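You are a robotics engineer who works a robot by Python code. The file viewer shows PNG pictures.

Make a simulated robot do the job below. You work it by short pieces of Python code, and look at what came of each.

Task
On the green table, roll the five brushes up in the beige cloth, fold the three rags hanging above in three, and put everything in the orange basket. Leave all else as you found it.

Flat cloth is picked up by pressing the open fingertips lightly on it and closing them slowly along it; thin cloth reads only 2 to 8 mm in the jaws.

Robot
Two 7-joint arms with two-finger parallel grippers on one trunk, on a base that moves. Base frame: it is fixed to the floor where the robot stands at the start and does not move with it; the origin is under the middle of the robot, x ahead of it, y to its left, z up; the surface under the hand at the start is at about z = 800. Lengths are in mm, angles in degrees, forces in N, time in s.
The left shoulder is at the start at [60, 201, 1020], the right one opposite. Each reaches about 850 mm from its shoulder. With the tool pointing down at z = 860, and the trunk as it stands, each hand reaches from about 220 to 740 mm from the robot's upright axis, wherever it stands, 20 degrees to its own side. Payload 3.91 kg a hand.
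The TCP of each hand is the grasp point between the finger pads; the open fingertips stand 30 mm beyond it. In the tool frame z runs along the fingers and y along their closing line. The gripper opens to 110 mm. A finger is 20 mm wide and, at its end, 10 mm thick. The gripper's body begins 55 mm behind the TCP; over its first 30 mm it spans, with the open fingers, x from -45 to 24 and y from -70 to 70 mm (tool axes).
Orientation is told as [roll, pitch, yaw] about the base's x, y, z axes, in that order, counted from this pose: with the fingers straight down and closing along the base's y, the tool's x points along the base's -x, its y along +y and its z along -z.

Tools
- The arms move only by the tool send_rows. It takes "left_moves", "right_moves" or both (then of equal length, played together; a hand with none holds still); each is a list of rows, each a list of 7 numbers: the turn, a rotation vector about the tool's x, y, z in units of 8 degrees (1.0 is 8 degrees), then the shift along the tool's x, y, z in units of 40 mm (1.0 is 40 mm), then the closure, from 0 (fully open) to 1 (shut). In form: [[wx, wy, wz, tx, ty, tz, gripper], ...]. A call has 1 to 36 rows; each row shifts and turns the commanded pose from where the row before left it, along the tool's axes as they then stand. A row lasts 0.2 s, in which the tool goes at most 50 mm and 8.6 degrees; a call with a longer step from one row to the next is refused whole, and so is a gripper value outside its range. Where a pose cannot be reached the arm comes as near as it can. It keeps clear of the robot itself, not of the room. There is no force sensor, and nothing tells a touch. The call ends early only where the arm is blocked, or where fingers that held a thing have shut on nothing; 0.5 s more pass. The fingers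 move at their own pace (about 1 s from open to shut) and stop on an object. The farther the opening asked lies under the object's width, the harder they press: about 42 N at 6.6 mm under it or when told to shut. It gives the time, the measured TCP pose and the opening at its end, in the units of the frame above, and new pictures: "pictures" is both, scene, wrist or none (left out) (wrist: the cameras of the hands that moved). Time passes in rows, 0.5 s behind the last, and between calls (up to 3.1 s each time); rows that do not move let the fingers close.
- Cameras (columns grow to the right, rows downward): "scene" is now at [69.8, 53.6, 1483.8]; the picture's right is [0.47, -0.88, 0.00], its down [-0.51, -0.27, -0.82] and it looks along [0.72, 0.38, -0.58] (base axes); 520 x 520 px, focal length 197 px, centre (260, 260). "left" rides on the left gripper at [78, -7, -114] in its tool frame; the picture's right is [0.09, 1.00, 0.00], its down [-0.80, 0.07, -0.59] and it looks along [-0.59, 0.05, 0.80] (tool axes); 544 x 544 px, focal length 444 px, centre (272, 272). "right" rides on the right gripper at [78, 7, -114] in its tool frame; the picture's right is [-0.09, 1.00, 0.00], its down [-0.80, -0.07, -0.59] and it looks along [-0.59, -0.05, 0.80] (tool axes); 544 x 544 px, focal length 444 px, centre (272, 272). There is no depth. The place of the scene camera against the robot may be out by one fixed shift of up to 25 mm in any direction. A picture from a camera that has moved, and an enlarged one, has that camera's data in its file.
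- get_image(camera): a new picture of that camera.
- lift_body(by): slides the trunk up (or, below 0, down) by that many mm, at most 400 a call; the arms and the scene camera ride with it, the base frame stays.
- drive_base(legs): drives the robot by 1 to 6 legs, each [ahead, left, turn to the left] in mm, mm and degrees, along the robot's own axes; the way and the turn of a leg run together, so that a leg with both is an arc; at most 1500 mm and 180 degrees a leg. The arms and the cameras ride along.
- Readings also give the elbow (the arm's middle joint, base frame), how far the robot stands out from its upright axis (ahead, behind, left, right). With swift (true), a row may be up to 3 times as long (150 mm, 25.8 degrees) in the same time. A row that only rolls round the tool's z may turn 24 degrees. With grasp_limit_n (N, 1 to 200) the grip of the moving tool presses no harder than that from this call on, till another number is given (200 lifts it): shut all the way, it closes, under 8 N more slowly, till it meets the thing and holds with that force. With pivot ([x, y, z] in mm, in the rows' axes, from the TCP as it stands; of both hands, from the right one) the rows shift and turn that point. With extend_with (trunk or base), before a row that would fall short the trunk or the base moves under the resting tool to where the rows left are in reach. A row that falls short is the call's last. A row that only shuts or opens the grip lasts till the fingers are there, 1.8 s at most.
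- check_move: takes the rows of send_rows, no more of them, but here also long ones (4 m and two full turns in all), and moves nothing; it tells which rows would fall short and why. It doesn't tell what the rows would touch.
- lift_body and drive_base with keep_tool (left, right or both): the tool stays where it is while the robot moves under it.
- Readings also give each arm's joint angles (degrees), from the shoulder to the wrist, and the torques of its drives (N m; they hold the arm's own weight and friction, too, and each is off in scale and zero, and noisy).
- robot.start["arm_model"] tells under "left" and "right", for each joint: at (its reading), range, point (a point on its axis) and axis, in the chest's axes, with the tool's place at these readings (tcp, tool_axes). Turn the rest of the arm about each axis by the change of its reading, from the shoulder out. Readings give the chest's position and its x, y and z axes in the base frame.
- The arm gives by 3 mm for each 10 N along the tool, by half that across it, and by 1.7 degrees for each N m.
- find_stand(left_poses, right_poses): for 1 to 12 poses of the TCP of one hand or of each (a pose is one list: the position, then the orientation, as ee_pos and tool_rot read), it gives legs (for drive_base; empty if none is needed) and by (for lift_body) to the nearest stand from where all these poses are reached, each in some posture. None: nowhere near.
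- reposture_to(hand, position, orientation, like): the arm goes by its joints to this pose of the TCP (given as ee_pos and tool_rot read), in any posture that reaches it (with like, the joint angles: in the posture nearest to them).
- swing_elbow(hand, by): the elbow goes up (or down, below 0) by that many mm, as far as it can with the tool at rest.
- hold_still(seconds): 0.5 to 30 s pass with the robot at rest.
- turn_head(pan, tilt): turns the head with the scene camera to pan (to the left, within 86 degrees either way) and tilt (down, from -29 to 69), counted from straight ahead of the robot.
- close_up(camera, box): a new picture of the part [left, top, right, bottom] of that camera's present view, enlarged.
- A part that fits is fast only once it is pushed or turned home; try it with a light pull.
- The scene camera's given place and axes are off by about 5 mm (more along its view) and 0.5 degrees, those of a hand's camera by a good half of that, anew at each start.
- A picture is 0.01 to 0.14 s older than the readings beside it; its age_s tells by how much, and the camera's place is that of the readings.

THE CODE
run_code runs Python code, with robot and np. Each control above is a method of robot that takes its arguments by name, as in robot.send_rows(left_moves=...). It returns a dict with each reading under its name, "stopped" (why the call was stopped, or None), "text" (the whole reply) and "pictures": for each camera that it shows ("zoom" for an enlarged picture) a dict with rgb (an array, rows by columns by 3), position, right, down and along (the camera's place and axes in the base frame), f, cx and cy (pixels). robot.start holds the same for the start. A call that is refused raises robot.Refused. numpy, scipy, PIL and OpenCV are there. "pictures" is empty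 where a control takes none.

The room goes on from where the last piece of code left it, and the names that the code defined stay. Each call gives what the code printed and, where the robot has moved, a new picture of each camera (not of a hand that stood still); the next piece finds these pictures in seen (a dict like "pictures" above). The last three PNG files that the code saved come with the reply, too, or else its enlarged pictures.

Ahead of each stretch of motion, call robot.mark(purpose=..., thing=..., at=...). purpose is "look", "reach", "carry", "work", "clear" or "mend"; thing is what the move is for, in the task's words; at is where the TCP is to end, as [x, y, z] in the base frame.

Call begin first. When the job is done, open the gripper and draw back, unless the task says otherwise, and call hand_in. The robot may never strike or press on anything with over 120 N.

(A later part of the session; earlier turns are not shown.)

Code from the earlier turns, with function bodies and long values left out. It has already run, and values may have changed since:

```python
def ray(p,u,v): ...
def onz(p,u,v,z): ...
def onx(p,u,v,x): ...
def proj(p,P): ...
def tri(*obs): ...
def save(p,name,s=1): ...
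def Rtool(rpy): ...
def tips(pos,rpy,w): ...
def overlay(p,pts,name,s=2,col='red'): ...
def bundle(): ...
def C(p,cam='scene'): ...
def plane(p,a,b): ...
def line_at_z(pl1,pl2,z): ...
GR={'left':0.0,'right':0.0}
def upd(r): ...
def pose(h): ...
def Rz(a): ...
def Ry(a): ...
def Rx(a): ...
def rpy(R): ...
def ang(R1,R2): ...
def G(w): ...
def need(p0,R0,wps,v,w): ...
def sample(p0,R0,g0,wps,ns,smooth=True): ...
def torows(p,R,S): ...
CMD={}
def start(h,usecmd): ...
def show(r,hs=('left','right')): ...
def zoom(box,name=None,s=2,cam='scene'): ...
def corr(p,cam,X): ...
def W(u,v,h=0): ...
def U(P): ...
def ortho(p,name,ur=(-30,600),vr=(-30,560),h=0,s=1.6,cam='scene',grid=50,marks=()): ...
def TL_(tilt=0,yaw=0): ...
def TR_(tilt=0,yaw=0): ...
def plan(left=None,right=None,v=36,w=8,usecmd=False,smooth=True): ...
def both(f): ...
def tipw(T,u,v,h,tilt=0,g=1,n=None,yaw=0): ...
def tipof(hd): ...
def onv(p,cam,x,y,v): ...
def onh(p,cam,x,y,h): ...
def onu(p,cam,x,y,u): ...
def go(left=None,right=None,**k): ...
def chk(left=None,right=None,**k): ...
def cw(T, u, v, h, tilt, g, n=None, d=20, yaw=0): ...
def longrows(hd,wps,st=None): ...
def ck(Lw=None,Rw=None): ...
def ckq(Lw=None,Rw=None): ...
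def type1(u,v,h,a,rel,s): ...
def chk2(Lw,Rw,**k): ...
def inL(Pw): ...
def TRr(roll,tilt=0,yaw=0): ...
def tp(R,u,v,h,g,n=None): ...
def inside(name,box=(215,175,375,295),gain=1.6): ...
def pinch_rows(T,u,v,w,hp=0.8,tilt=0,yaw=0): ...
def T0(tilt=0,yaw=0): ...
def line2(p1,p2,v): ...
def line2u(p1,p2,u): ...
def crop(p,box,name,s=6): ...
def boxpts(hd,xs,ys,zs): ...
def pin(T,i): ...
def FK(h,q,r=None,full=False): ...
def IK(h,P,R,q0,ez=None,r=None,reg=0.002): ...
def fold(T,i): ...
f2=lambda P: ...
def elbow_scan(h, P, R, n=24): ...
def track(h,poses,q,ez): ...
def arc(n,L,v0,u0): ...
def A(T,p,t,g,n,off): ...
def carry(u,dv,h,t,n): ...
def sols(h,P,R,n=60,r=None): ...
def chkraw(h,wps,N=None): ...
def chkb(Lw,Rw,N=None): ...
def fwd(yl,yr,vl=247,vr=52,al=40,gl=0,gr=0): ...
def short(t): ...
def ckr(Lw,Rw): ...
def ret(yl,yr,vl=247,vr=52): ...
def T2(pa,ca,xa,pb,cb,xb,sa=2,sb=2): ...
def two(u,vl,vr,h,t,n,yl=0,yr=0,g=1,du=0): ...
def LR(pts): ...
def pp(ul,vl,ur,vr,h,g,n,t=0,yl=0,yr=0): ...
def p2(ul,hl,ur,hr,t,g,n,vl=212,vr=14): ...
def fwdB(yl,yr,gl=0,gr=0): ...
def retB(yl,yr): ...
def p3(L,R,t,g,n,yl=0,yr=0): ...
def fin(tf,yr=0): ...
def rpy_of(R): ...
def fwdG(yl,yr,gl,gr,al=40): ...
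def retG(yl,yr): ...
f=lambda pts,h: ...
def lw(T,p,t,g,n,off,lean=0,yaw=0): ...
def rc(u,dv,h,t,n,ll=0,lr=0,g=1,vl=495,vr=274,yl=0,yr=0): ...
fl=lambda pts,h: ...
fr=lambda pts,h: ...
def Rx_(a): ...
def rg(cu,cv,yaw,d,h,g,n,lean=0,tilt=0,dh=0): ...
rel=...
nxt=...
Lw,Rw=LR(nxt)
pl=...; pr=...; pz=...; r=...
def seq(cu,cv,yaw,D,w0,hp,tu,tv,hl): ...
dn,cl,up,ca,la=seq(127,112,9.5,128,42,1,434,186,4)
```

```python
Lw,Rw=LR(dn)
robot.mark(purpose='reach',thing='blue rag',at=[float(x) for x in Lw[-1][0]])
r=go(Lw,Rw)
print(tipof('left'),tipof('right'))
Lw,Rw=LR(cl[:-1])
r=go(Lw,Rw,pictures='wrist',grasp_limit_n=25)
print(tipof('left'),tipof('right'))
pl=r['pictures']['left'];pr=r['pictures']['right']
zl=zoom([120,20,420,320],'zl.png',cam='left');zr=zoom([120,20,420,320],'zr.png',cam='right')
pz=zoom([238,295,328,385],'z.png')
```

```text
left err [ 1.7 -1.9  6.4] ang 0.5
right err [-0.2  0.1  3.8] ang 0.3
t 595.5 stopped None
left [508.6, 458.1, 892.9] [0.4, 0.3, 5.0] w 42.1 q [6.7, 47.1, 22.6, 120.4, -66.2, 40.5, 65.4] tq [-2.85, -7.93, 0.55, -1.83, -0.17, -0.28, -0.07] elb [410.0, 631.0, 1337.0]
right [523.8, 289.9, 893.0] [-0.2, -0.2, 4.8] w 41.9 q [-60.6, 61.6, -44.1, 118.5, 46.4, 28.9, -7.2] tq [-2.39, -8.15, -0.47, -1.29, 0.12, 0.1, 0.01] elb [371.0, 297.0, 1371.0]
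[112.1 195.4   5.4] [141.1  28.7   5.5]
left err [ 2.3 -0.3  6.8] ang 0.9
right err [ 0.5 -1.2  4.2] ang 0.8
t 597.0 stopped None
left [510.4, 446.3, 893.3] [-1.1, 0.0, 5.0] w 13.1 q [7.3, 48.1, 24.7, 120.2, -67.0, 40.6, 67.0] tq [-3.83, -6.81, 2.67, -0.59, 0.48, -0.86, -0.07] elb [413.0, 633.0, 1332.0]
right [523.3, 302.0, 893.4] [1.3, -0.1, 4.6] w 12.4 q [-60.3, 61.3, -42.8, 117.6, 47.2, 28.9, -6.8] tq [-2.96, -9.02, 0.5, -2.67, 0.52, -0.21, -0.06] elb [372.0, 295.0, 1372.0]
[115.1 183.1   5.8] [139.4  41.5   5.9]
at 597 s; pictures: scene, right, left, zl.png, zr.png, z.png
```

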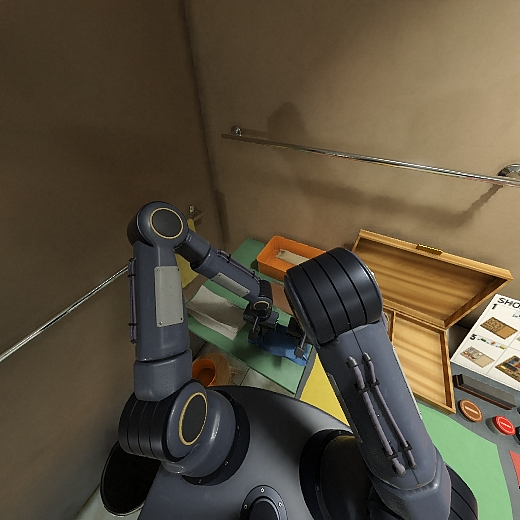

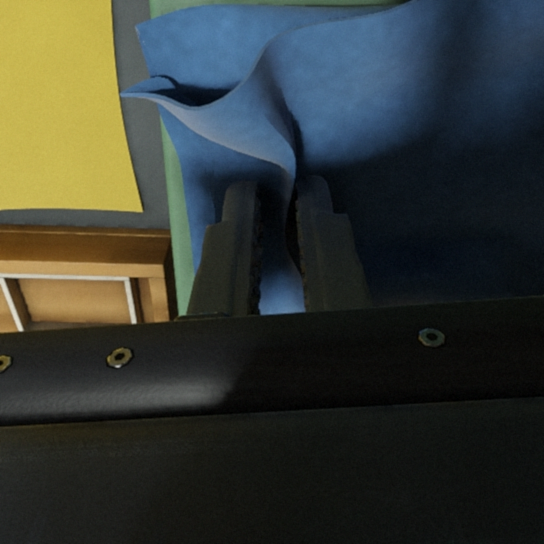

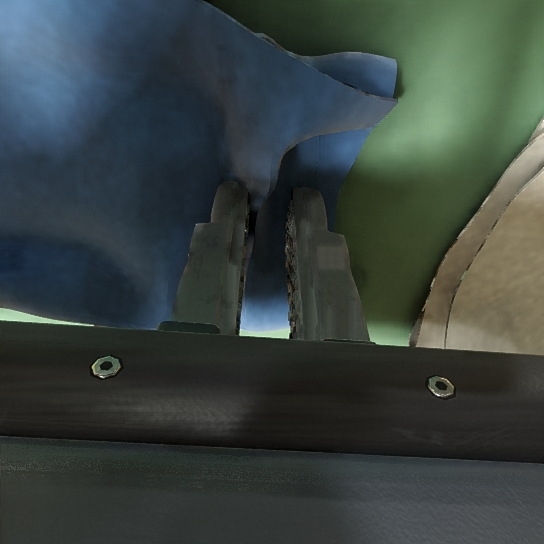

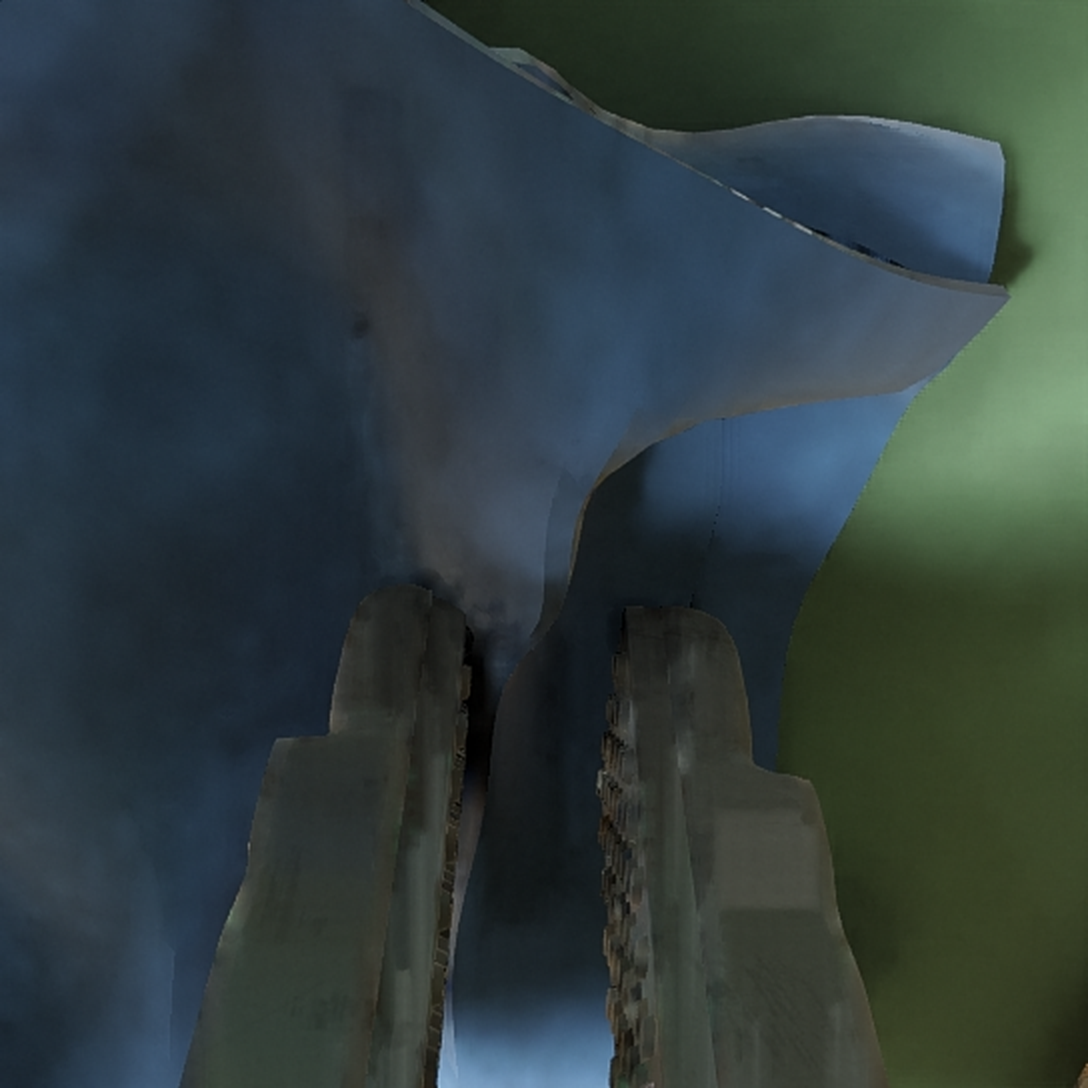

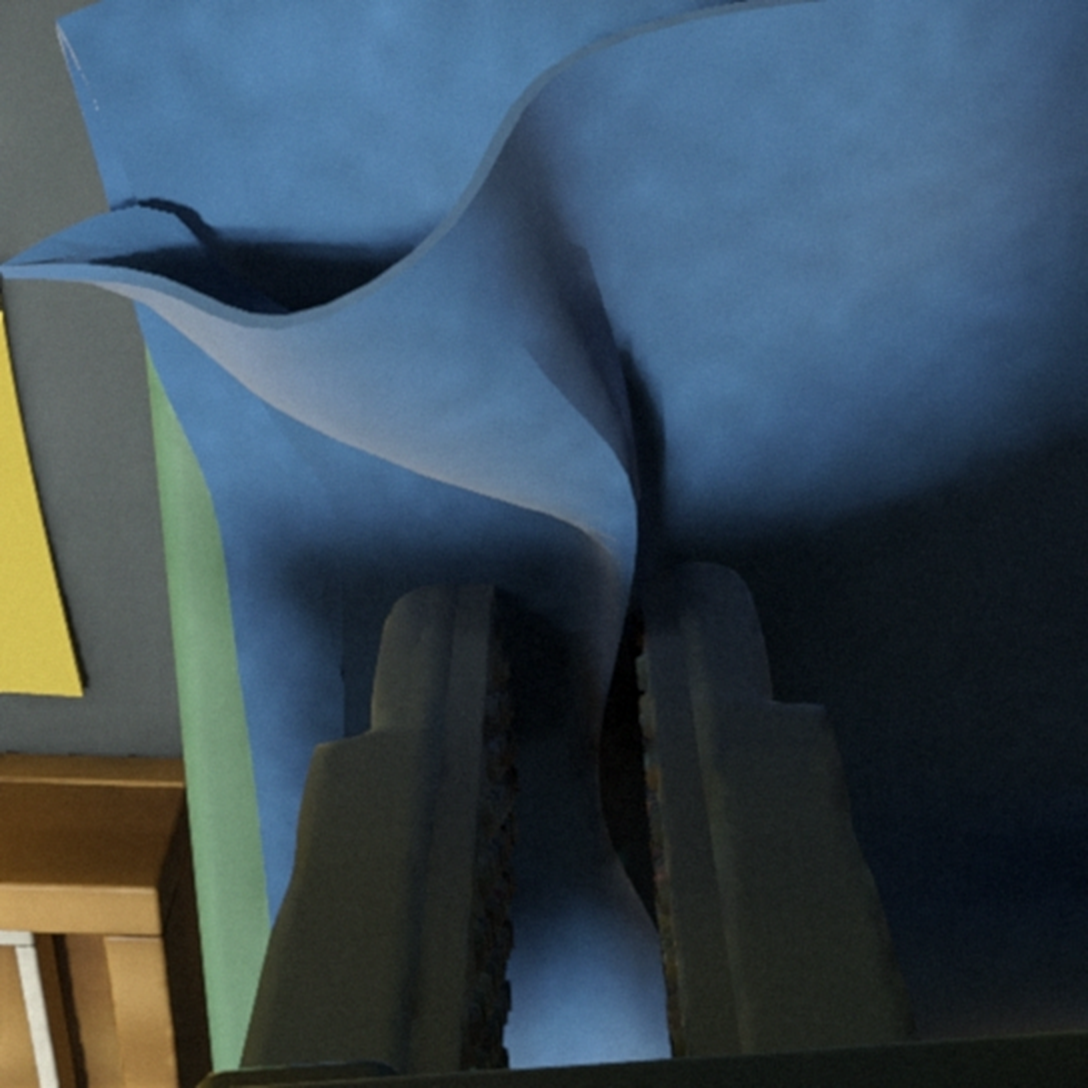

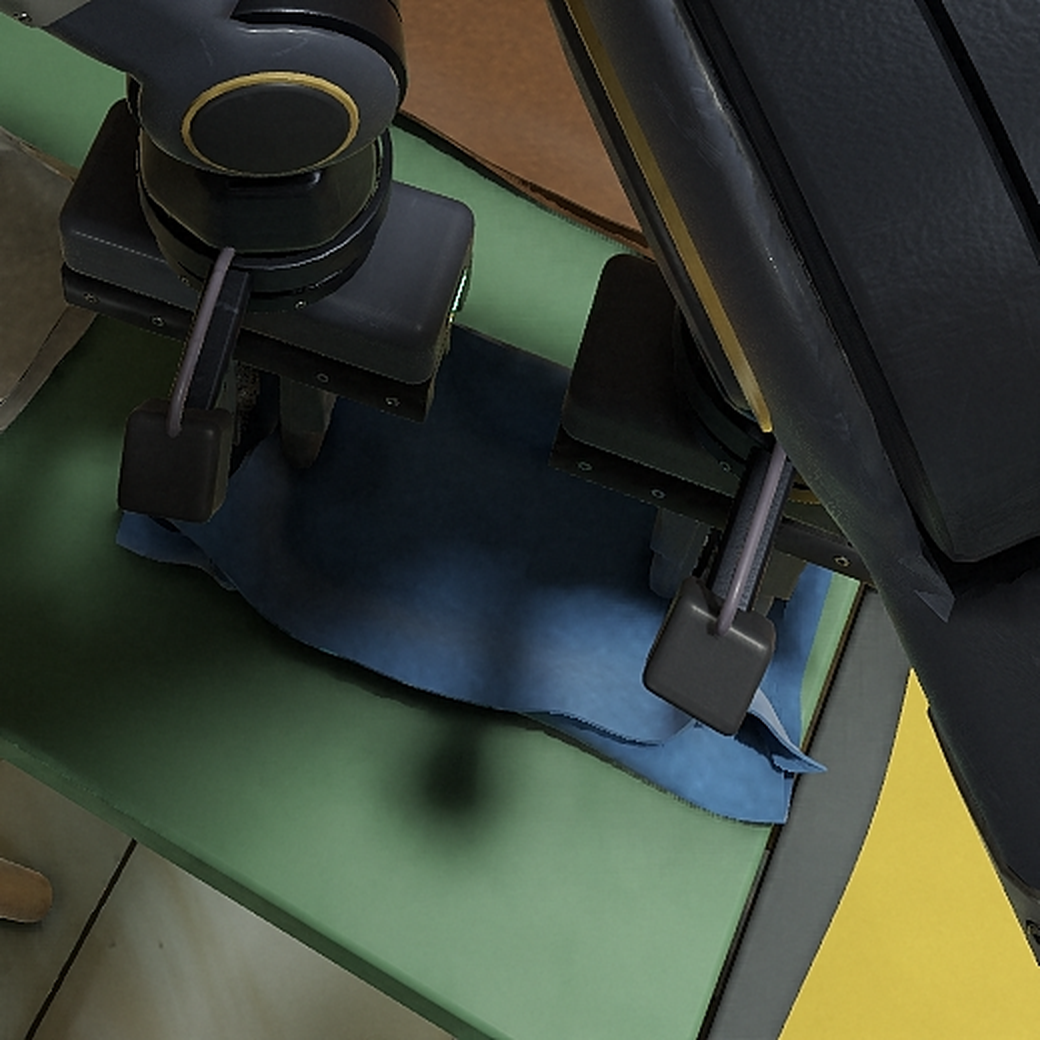

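```python
Lw,Rw=LR(cl[-1:])
r=go(Lw,Rw)
print(tipof('left'),tipof('right'))
Lw,Rw=LR(up)
robot.mark(purpose='carry',thing='blue rag',at=[float(x) for x in la[1][0][0]])
r=go(Lw,Rw,pictures='wrist')
print(tipof('left'),tipof('right'))
pl=r['pictures']['left'];pr=r['pictures']['right']
save(pl,'l.png',2); save(pr,'r.png',2)
pz=zoom([238,295,328,385],'z.png')
```

```text
left err [ 2.5 -0.8  7.2] ang 0.5
right err [ 0.8 -0.2  4.6] ang 0.3
t 598.1 stopped None
left [510.8, 442.6, 893.6] [-3.5, 0.1, 5.0] w 5.5 q [8.9, 48.0, 25.7, 120.2, -66.0, 39.1, 65.2] tq [-3.98, -7.08, 1.98, -0.4, 0.29, -0.56, -0.05] elb [411.0, 639.0, 1330.0]
right [523.4, 306.2, 893.7] [3.8, 0.1, 5.1] w 5.3 q [-58.0, 59.6, -40.7, 118.0, 48.4, 27.6, -9.4] tq [-2.05, -8.78, -0.11, -1.85, 0.09, -0.04, -0.08] elb [382.0, 284.0, 1376.0]
[116.  178.1   6.2] [138.9  47.    6.3]
left err [  0.4  10.3 -48.6] ang 11.9
right err [  2.6 -11.1 -52.1] ang 11.9
t 599.2 stopped stopped in row 1 (right hand): the held thing left the tool; the commanded pose is now the measured one
left [510.7, 441.8, 895.6] [-5.1, 0.2, 5.0] w 4.8 q [10.3, 47.5, 26.5, 120.7, -65.1, 38.1, 63.8] tq [-4.48, -11.21, 3.19, -2.0, 0.13, -0.1, 0.0] elb [407.0, 644.0, 1330.0]
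right [523.2, 307.2, 894.8] [5.2, 0.1, 5.1] w 4.4 q [-56.6, 58.3, -39.4, 118.6, 49.1, 26.6, -10.8] tq [-3.37, -11.46, -1.15, -2.55, 0.11, 0.11, -0.05] elb [387.0, 276.0, 1380.0]
time: 599.2
left_ee_pos: [510.7, 441.8, 895.6]
left_tool_rot: [-5.1, 0.2, 5.0]
left_width: 4.8
left_joint angles: [10.3, 47.5, 26.5, 120.7, -65.1, 38.1, 63.8]
left_joint torques: [-4.48, -11.21, 3.19, -2.0, 0.13, -0.1, 0.0]
left_elbow: [407.0, 644.0, 1330.0]
right_ee_pos: [523.2, 307.2, 894.8]
right_tool_rot: [5.2, 0.1, 5.1]
right_width: 4.4
right_joint angles: [-56.6, 58.3, -39.4, 118.6, 49.1, 26.6, -10.8]
right_joint torques: [-3.37, -11.46, -1.15, -2.55, 0.11, 0.11, -0.05]
right_elbow: [387.0, 276.0, 1380.0]
left joints allow a turn about the tool's z of: [240.0, -200.0]
right joints allow a turn about the tool's z of: [200.0, -260.0]
trunk travel left (down, up): [-575.0, 15.0]
robot x, y, heading: [161.6, 272.6, 10.2]
stands out: [420.0, 290.0, 400.0, 300.0]
chest position: [167.5, 273.5, 1130.7]
chest axes: [[0.9831, 0.1829, -0.0018], [-0.1829, 0.9831, -0.0007], [0.0016, 0.001, 1.0]]
head pan, tilt: [14.9, 45.1]
stopped in row 1 (right hand): the held thing left the tool; the commanded pose is now the measured one
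[116.  176.5   8.2] [138.4  48.7   7.4]
at 599 s; pictures: scene, right, left, l.png, r.png, z.png
```

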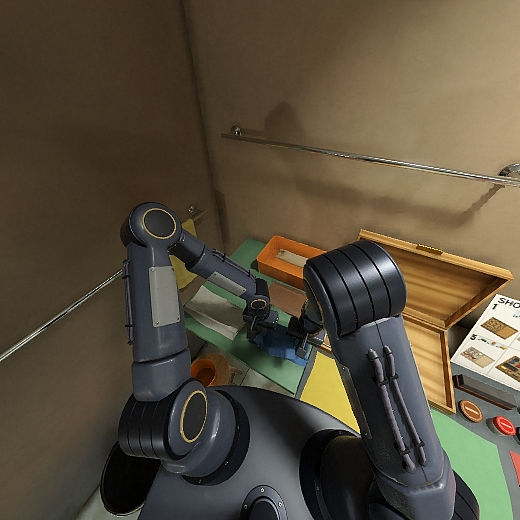

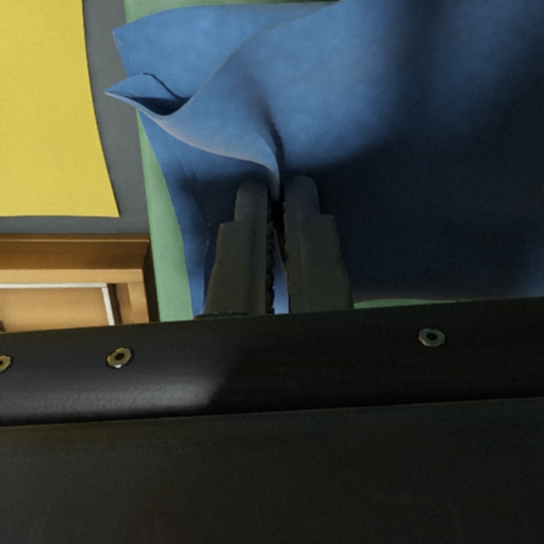

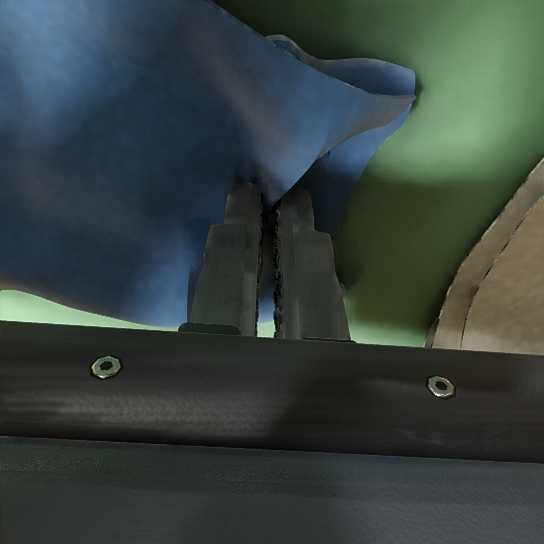

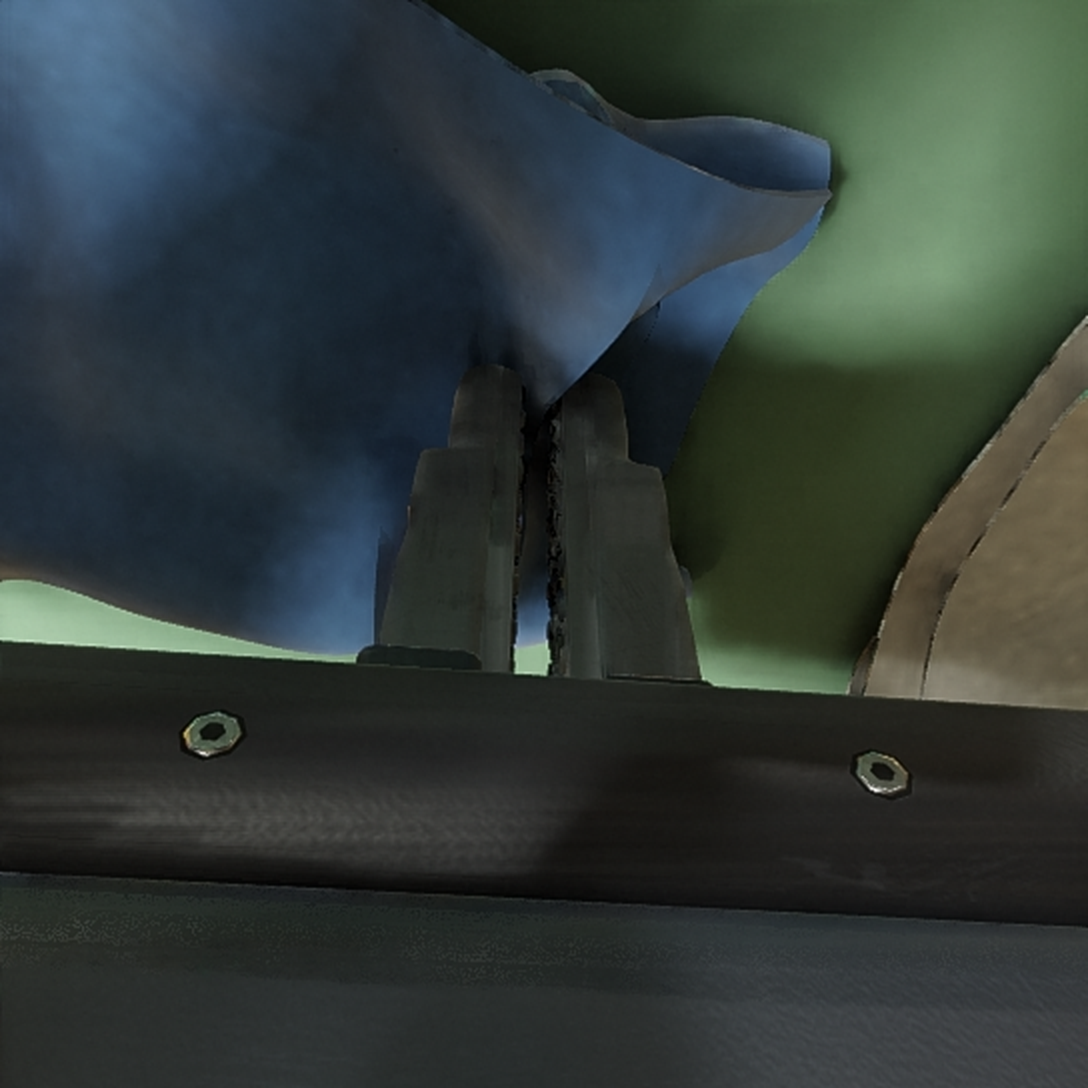

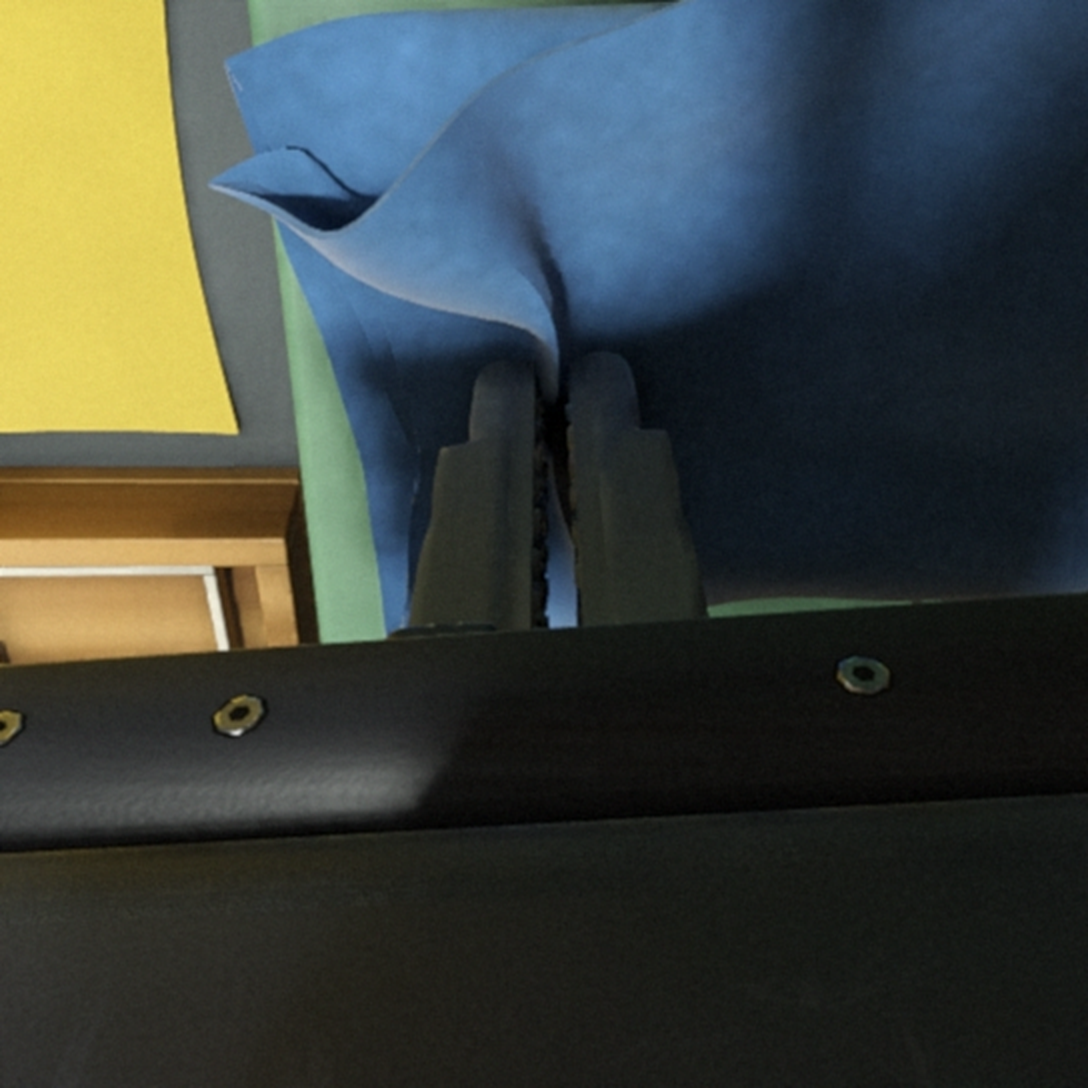

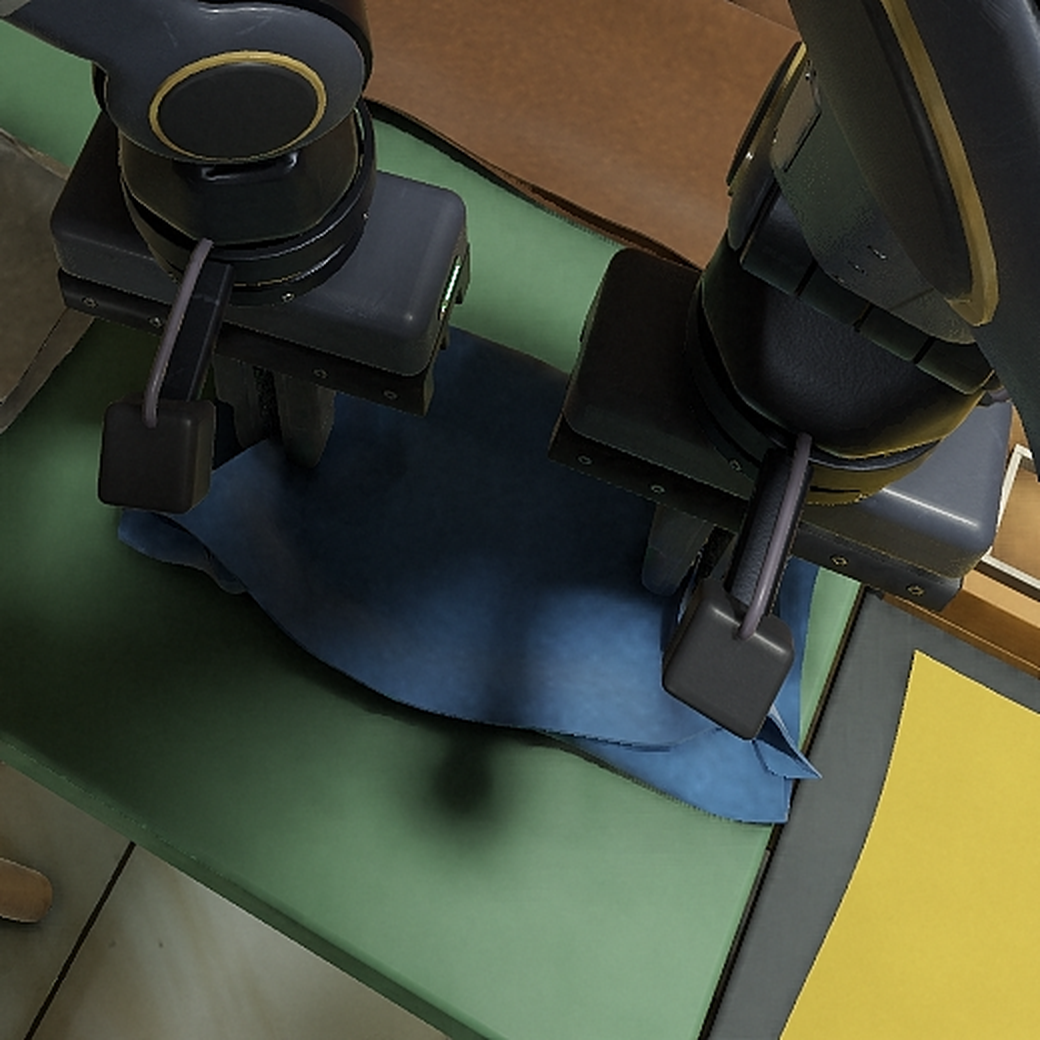

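```python
for h in ('left','right'): CMD[h]=pose(h)
GR['left']=GR['right']=G(4.5)
Lw=[(CMD['left'][0],CMD['left'][1],1,1)]; Rw=[(CMD['right'][0],CMD['right'][1],1,1)]
r=go(Lw,Rw,grasp_limit_n=15)
wl,wr=r['left_width'],r['right_width']; print(wl,wr)
if min(wl,wr)>1.2:
    up=[rg(127,112,9.5,128-8,22,1,2,lean=9),rg(127,112,9,128-33,58,1,4,lean=17)]
    Lw,Rw=LR(up)
    r=go(Lw,Rw,pictures='wrist')
    print(tipof('left'),tipof('right'))
    pl=r['pictures']['left'];pr=r['pictures']['right']
    save(pl,'l.png',2); save(pr,'r.png',2)
    pz=zoom([238,295,328,385],'z.png')
```

```text
left err [ 0.1  0.  -0.2] ang 0.1
right err [ 0.  -0.1 -0.1] ang 0.2
t 600.2 stopped None
left [510.8, 441.8, 895.4] [-5.2, 0.2, 5.0] w 3.7 q [10.4, 47.5, 26.5, 120.7, -65.0, 38.0, 63.7] tq [-3.8, -11.13, 2.83, -1.5, 0.02, 0.05, -0.01] elb [407.0, 645.0, 1330.0]
right [523.2, 307.1, 894.7] [5.1, 0.3, 5.1] w 2.3 q [-56.7, 58.5, -39.5, 118.5, 48.9, 26.8, -10.7] tq [-3.54, -11.87, -1.53, -2.7, 0.03, 0.07, -0.01] elb [387.0, 277.0, 1380.0]
3.7 2.3
left err [-0.3 -0.2 -0.6] ang 0.2
right err [ 0.3 -0.  -0.4] ang 0.4
t 601.8 stopped None
left [509.6, 431.3, 941.6] [-16.8, 0.1, 4.4] w 3.5 q [22.5, 42.0, 38.8, 122.0, -50.9, 37.1, 48.0] tq [-4.01, -11.7, 4.25, -2.67, 0.28, -0.22, -0.05] elb [363.0, 684.0, 1337.0]
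right [521.3, 318.3, 944.5] [16.7, 0.1, 4.7] w 2.3 q [-51.8, 45.5, -36.0, 122.2, 50.7, 27.6, -16.8] tq [-3.26, -11.04, -0.38, -3.85, 0.24, 0.21, -0.05] elb [390.0, 208.0, 1419.0]
[116.8 160.   55.4] [134.7  65.4  58.3]
at 602 s; pictures: scene, right, left, l.png, r.png, z.png
```

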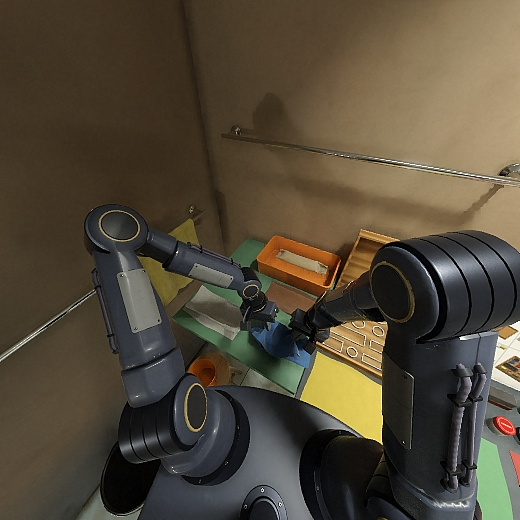

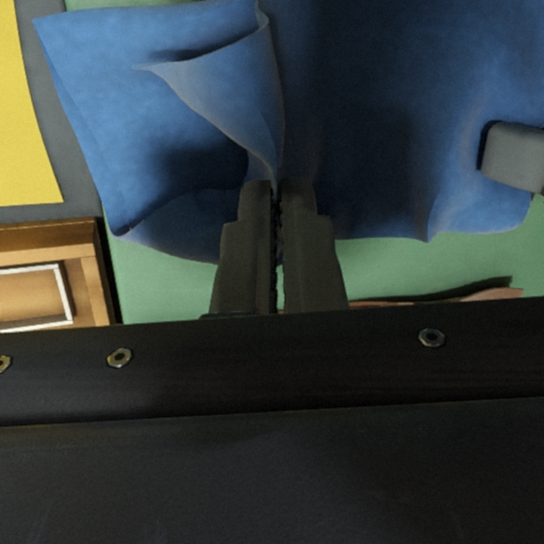

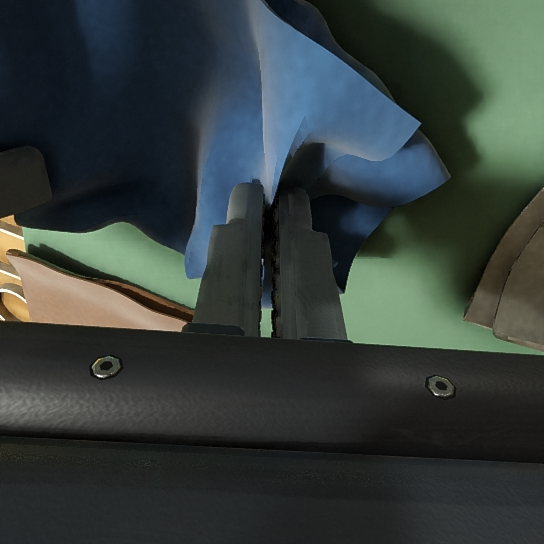

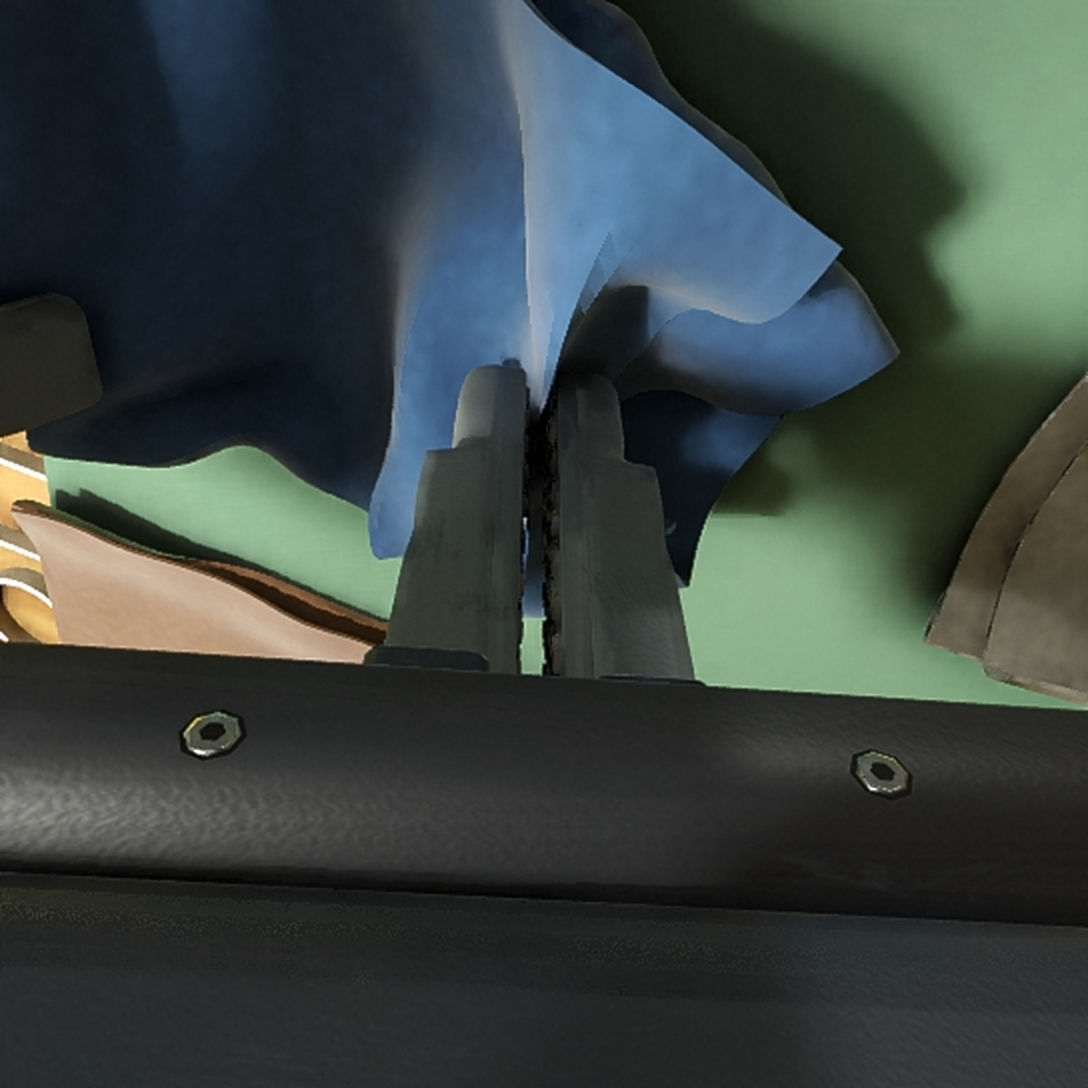

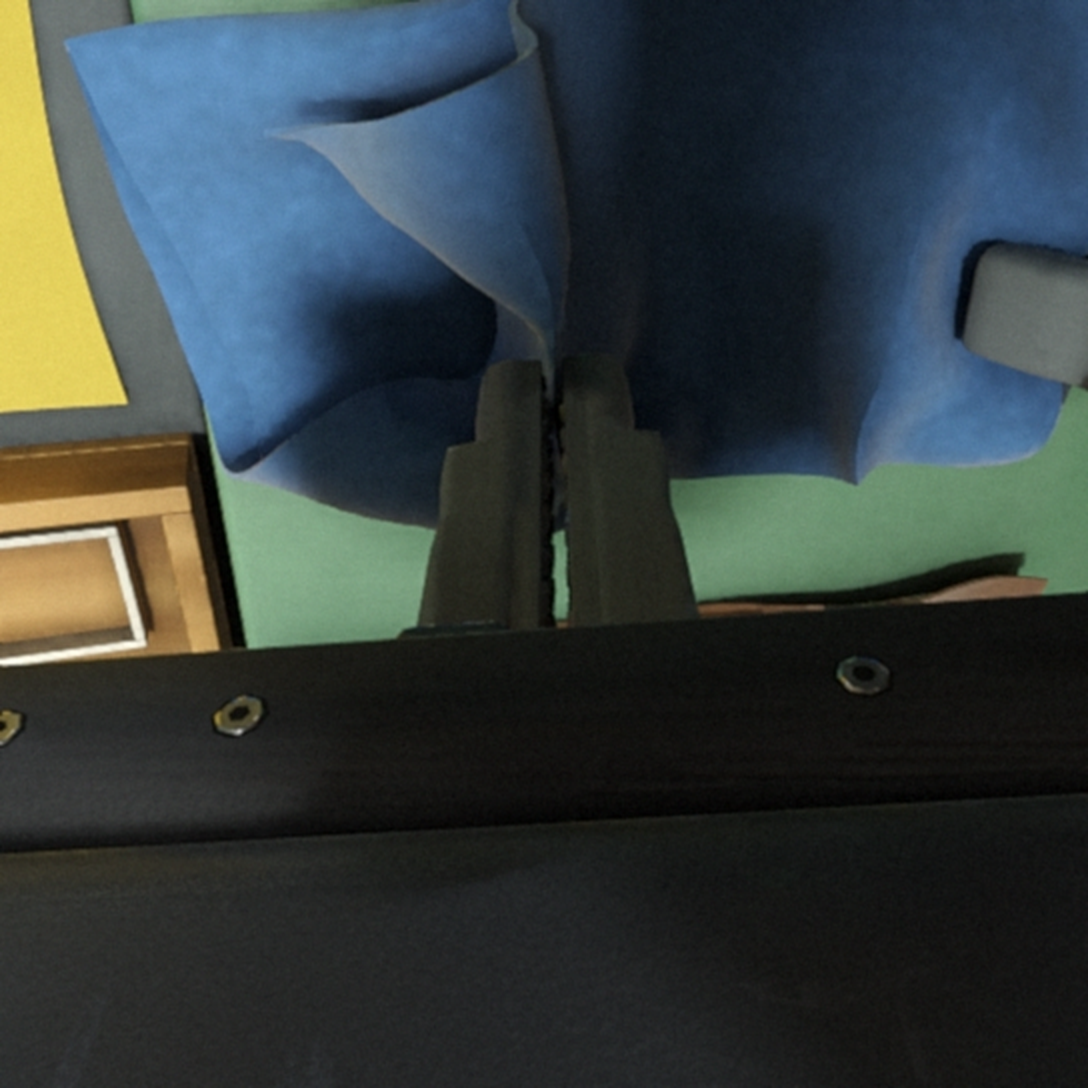

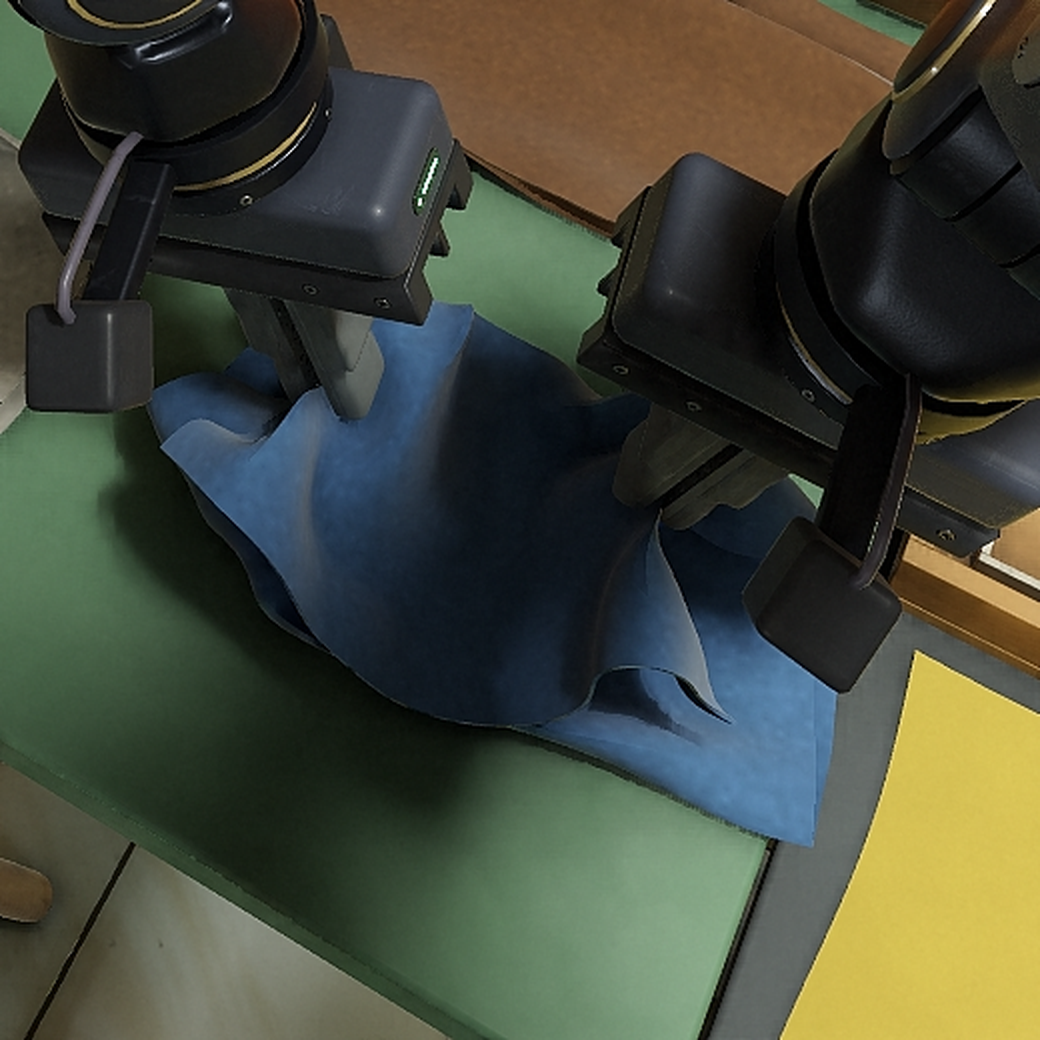

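```python
def r1(side,cu,cv,yaw,x,h,g,n,lean=0,tilt=0):
    # one hand, x = distance of the tips from the rag's centre along its axis
    return rg(cu,cv,yaw,2*x,h,g,n,lean,tilt)[0 if side=='L' else 1]
offL=np.array([0.5,-0.5,0.0]); offR=np.array([0.2,-0.3,-0.5])
B=(127,112,9.5)
Lw=[r1('L',*B,60,26,1,3,15),r1('L',*B,68,9,1,3,13),r1('L',*B,68,9,1,2,13),r1('L',*B,68,9,1,3,13)]
Rw=[r1('R',*B,59,24,1,3,8),r1('R',*B,66,2,1,3,0),r1('R',*B,69,2,G(14),2,0),r1('R',*B,84,2,G(42),3,0)]
if chk2(Lw,Rw):
    robot.mark(purpose='mend',thing='blue rag',at=[float(x) for x in Rw[-1][0]])
    r=go(Lw,Rw,pictures='wrist')
    print(tipof('left'),tipof('right'))
    pl=r['pictures']['left'];pr=r['pictures']['right']
    save(pl,'l.png',2); save(pr,'r.png',2)
    pz=zoom([238,295,328,385],'z.png')
```

```text
11 every row is in reach
left err [ 0.2 -1.1  0.5] ang 0.2
right err [0.2 2.8 2.9] ang 0.2
t 604.5 stopped None
left [509.9, 447.9, 896.2] [-12.9, 0.1, 4.7] w 3.7 q [19.2, 47.0, 30.3, 121.3, -60.9, 33.5, 54.0] tq [-3.17, -10.89, 1.89, -1.6, -0.28, 0.13, 0.0] elb [389.0, 677.0, 1320.0]
right [523.8, 293.4, 892.9] [-0.1, -0.2, 5.0] w 41.2 q [-60.4, 61.3, -43.4, 118.3, 45.5, 28.6, -6.2] tq [-1.24, -8.68, -2.28, 0.22, -0.45, -0.21, -0.08] elb [371.0, 295.0, 1372.0]
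[115.4 178.6   9.5] [140.8  32.3   5.4]
at 605 s; pictures: scene, right, left, l.png, r.png, z.png
```

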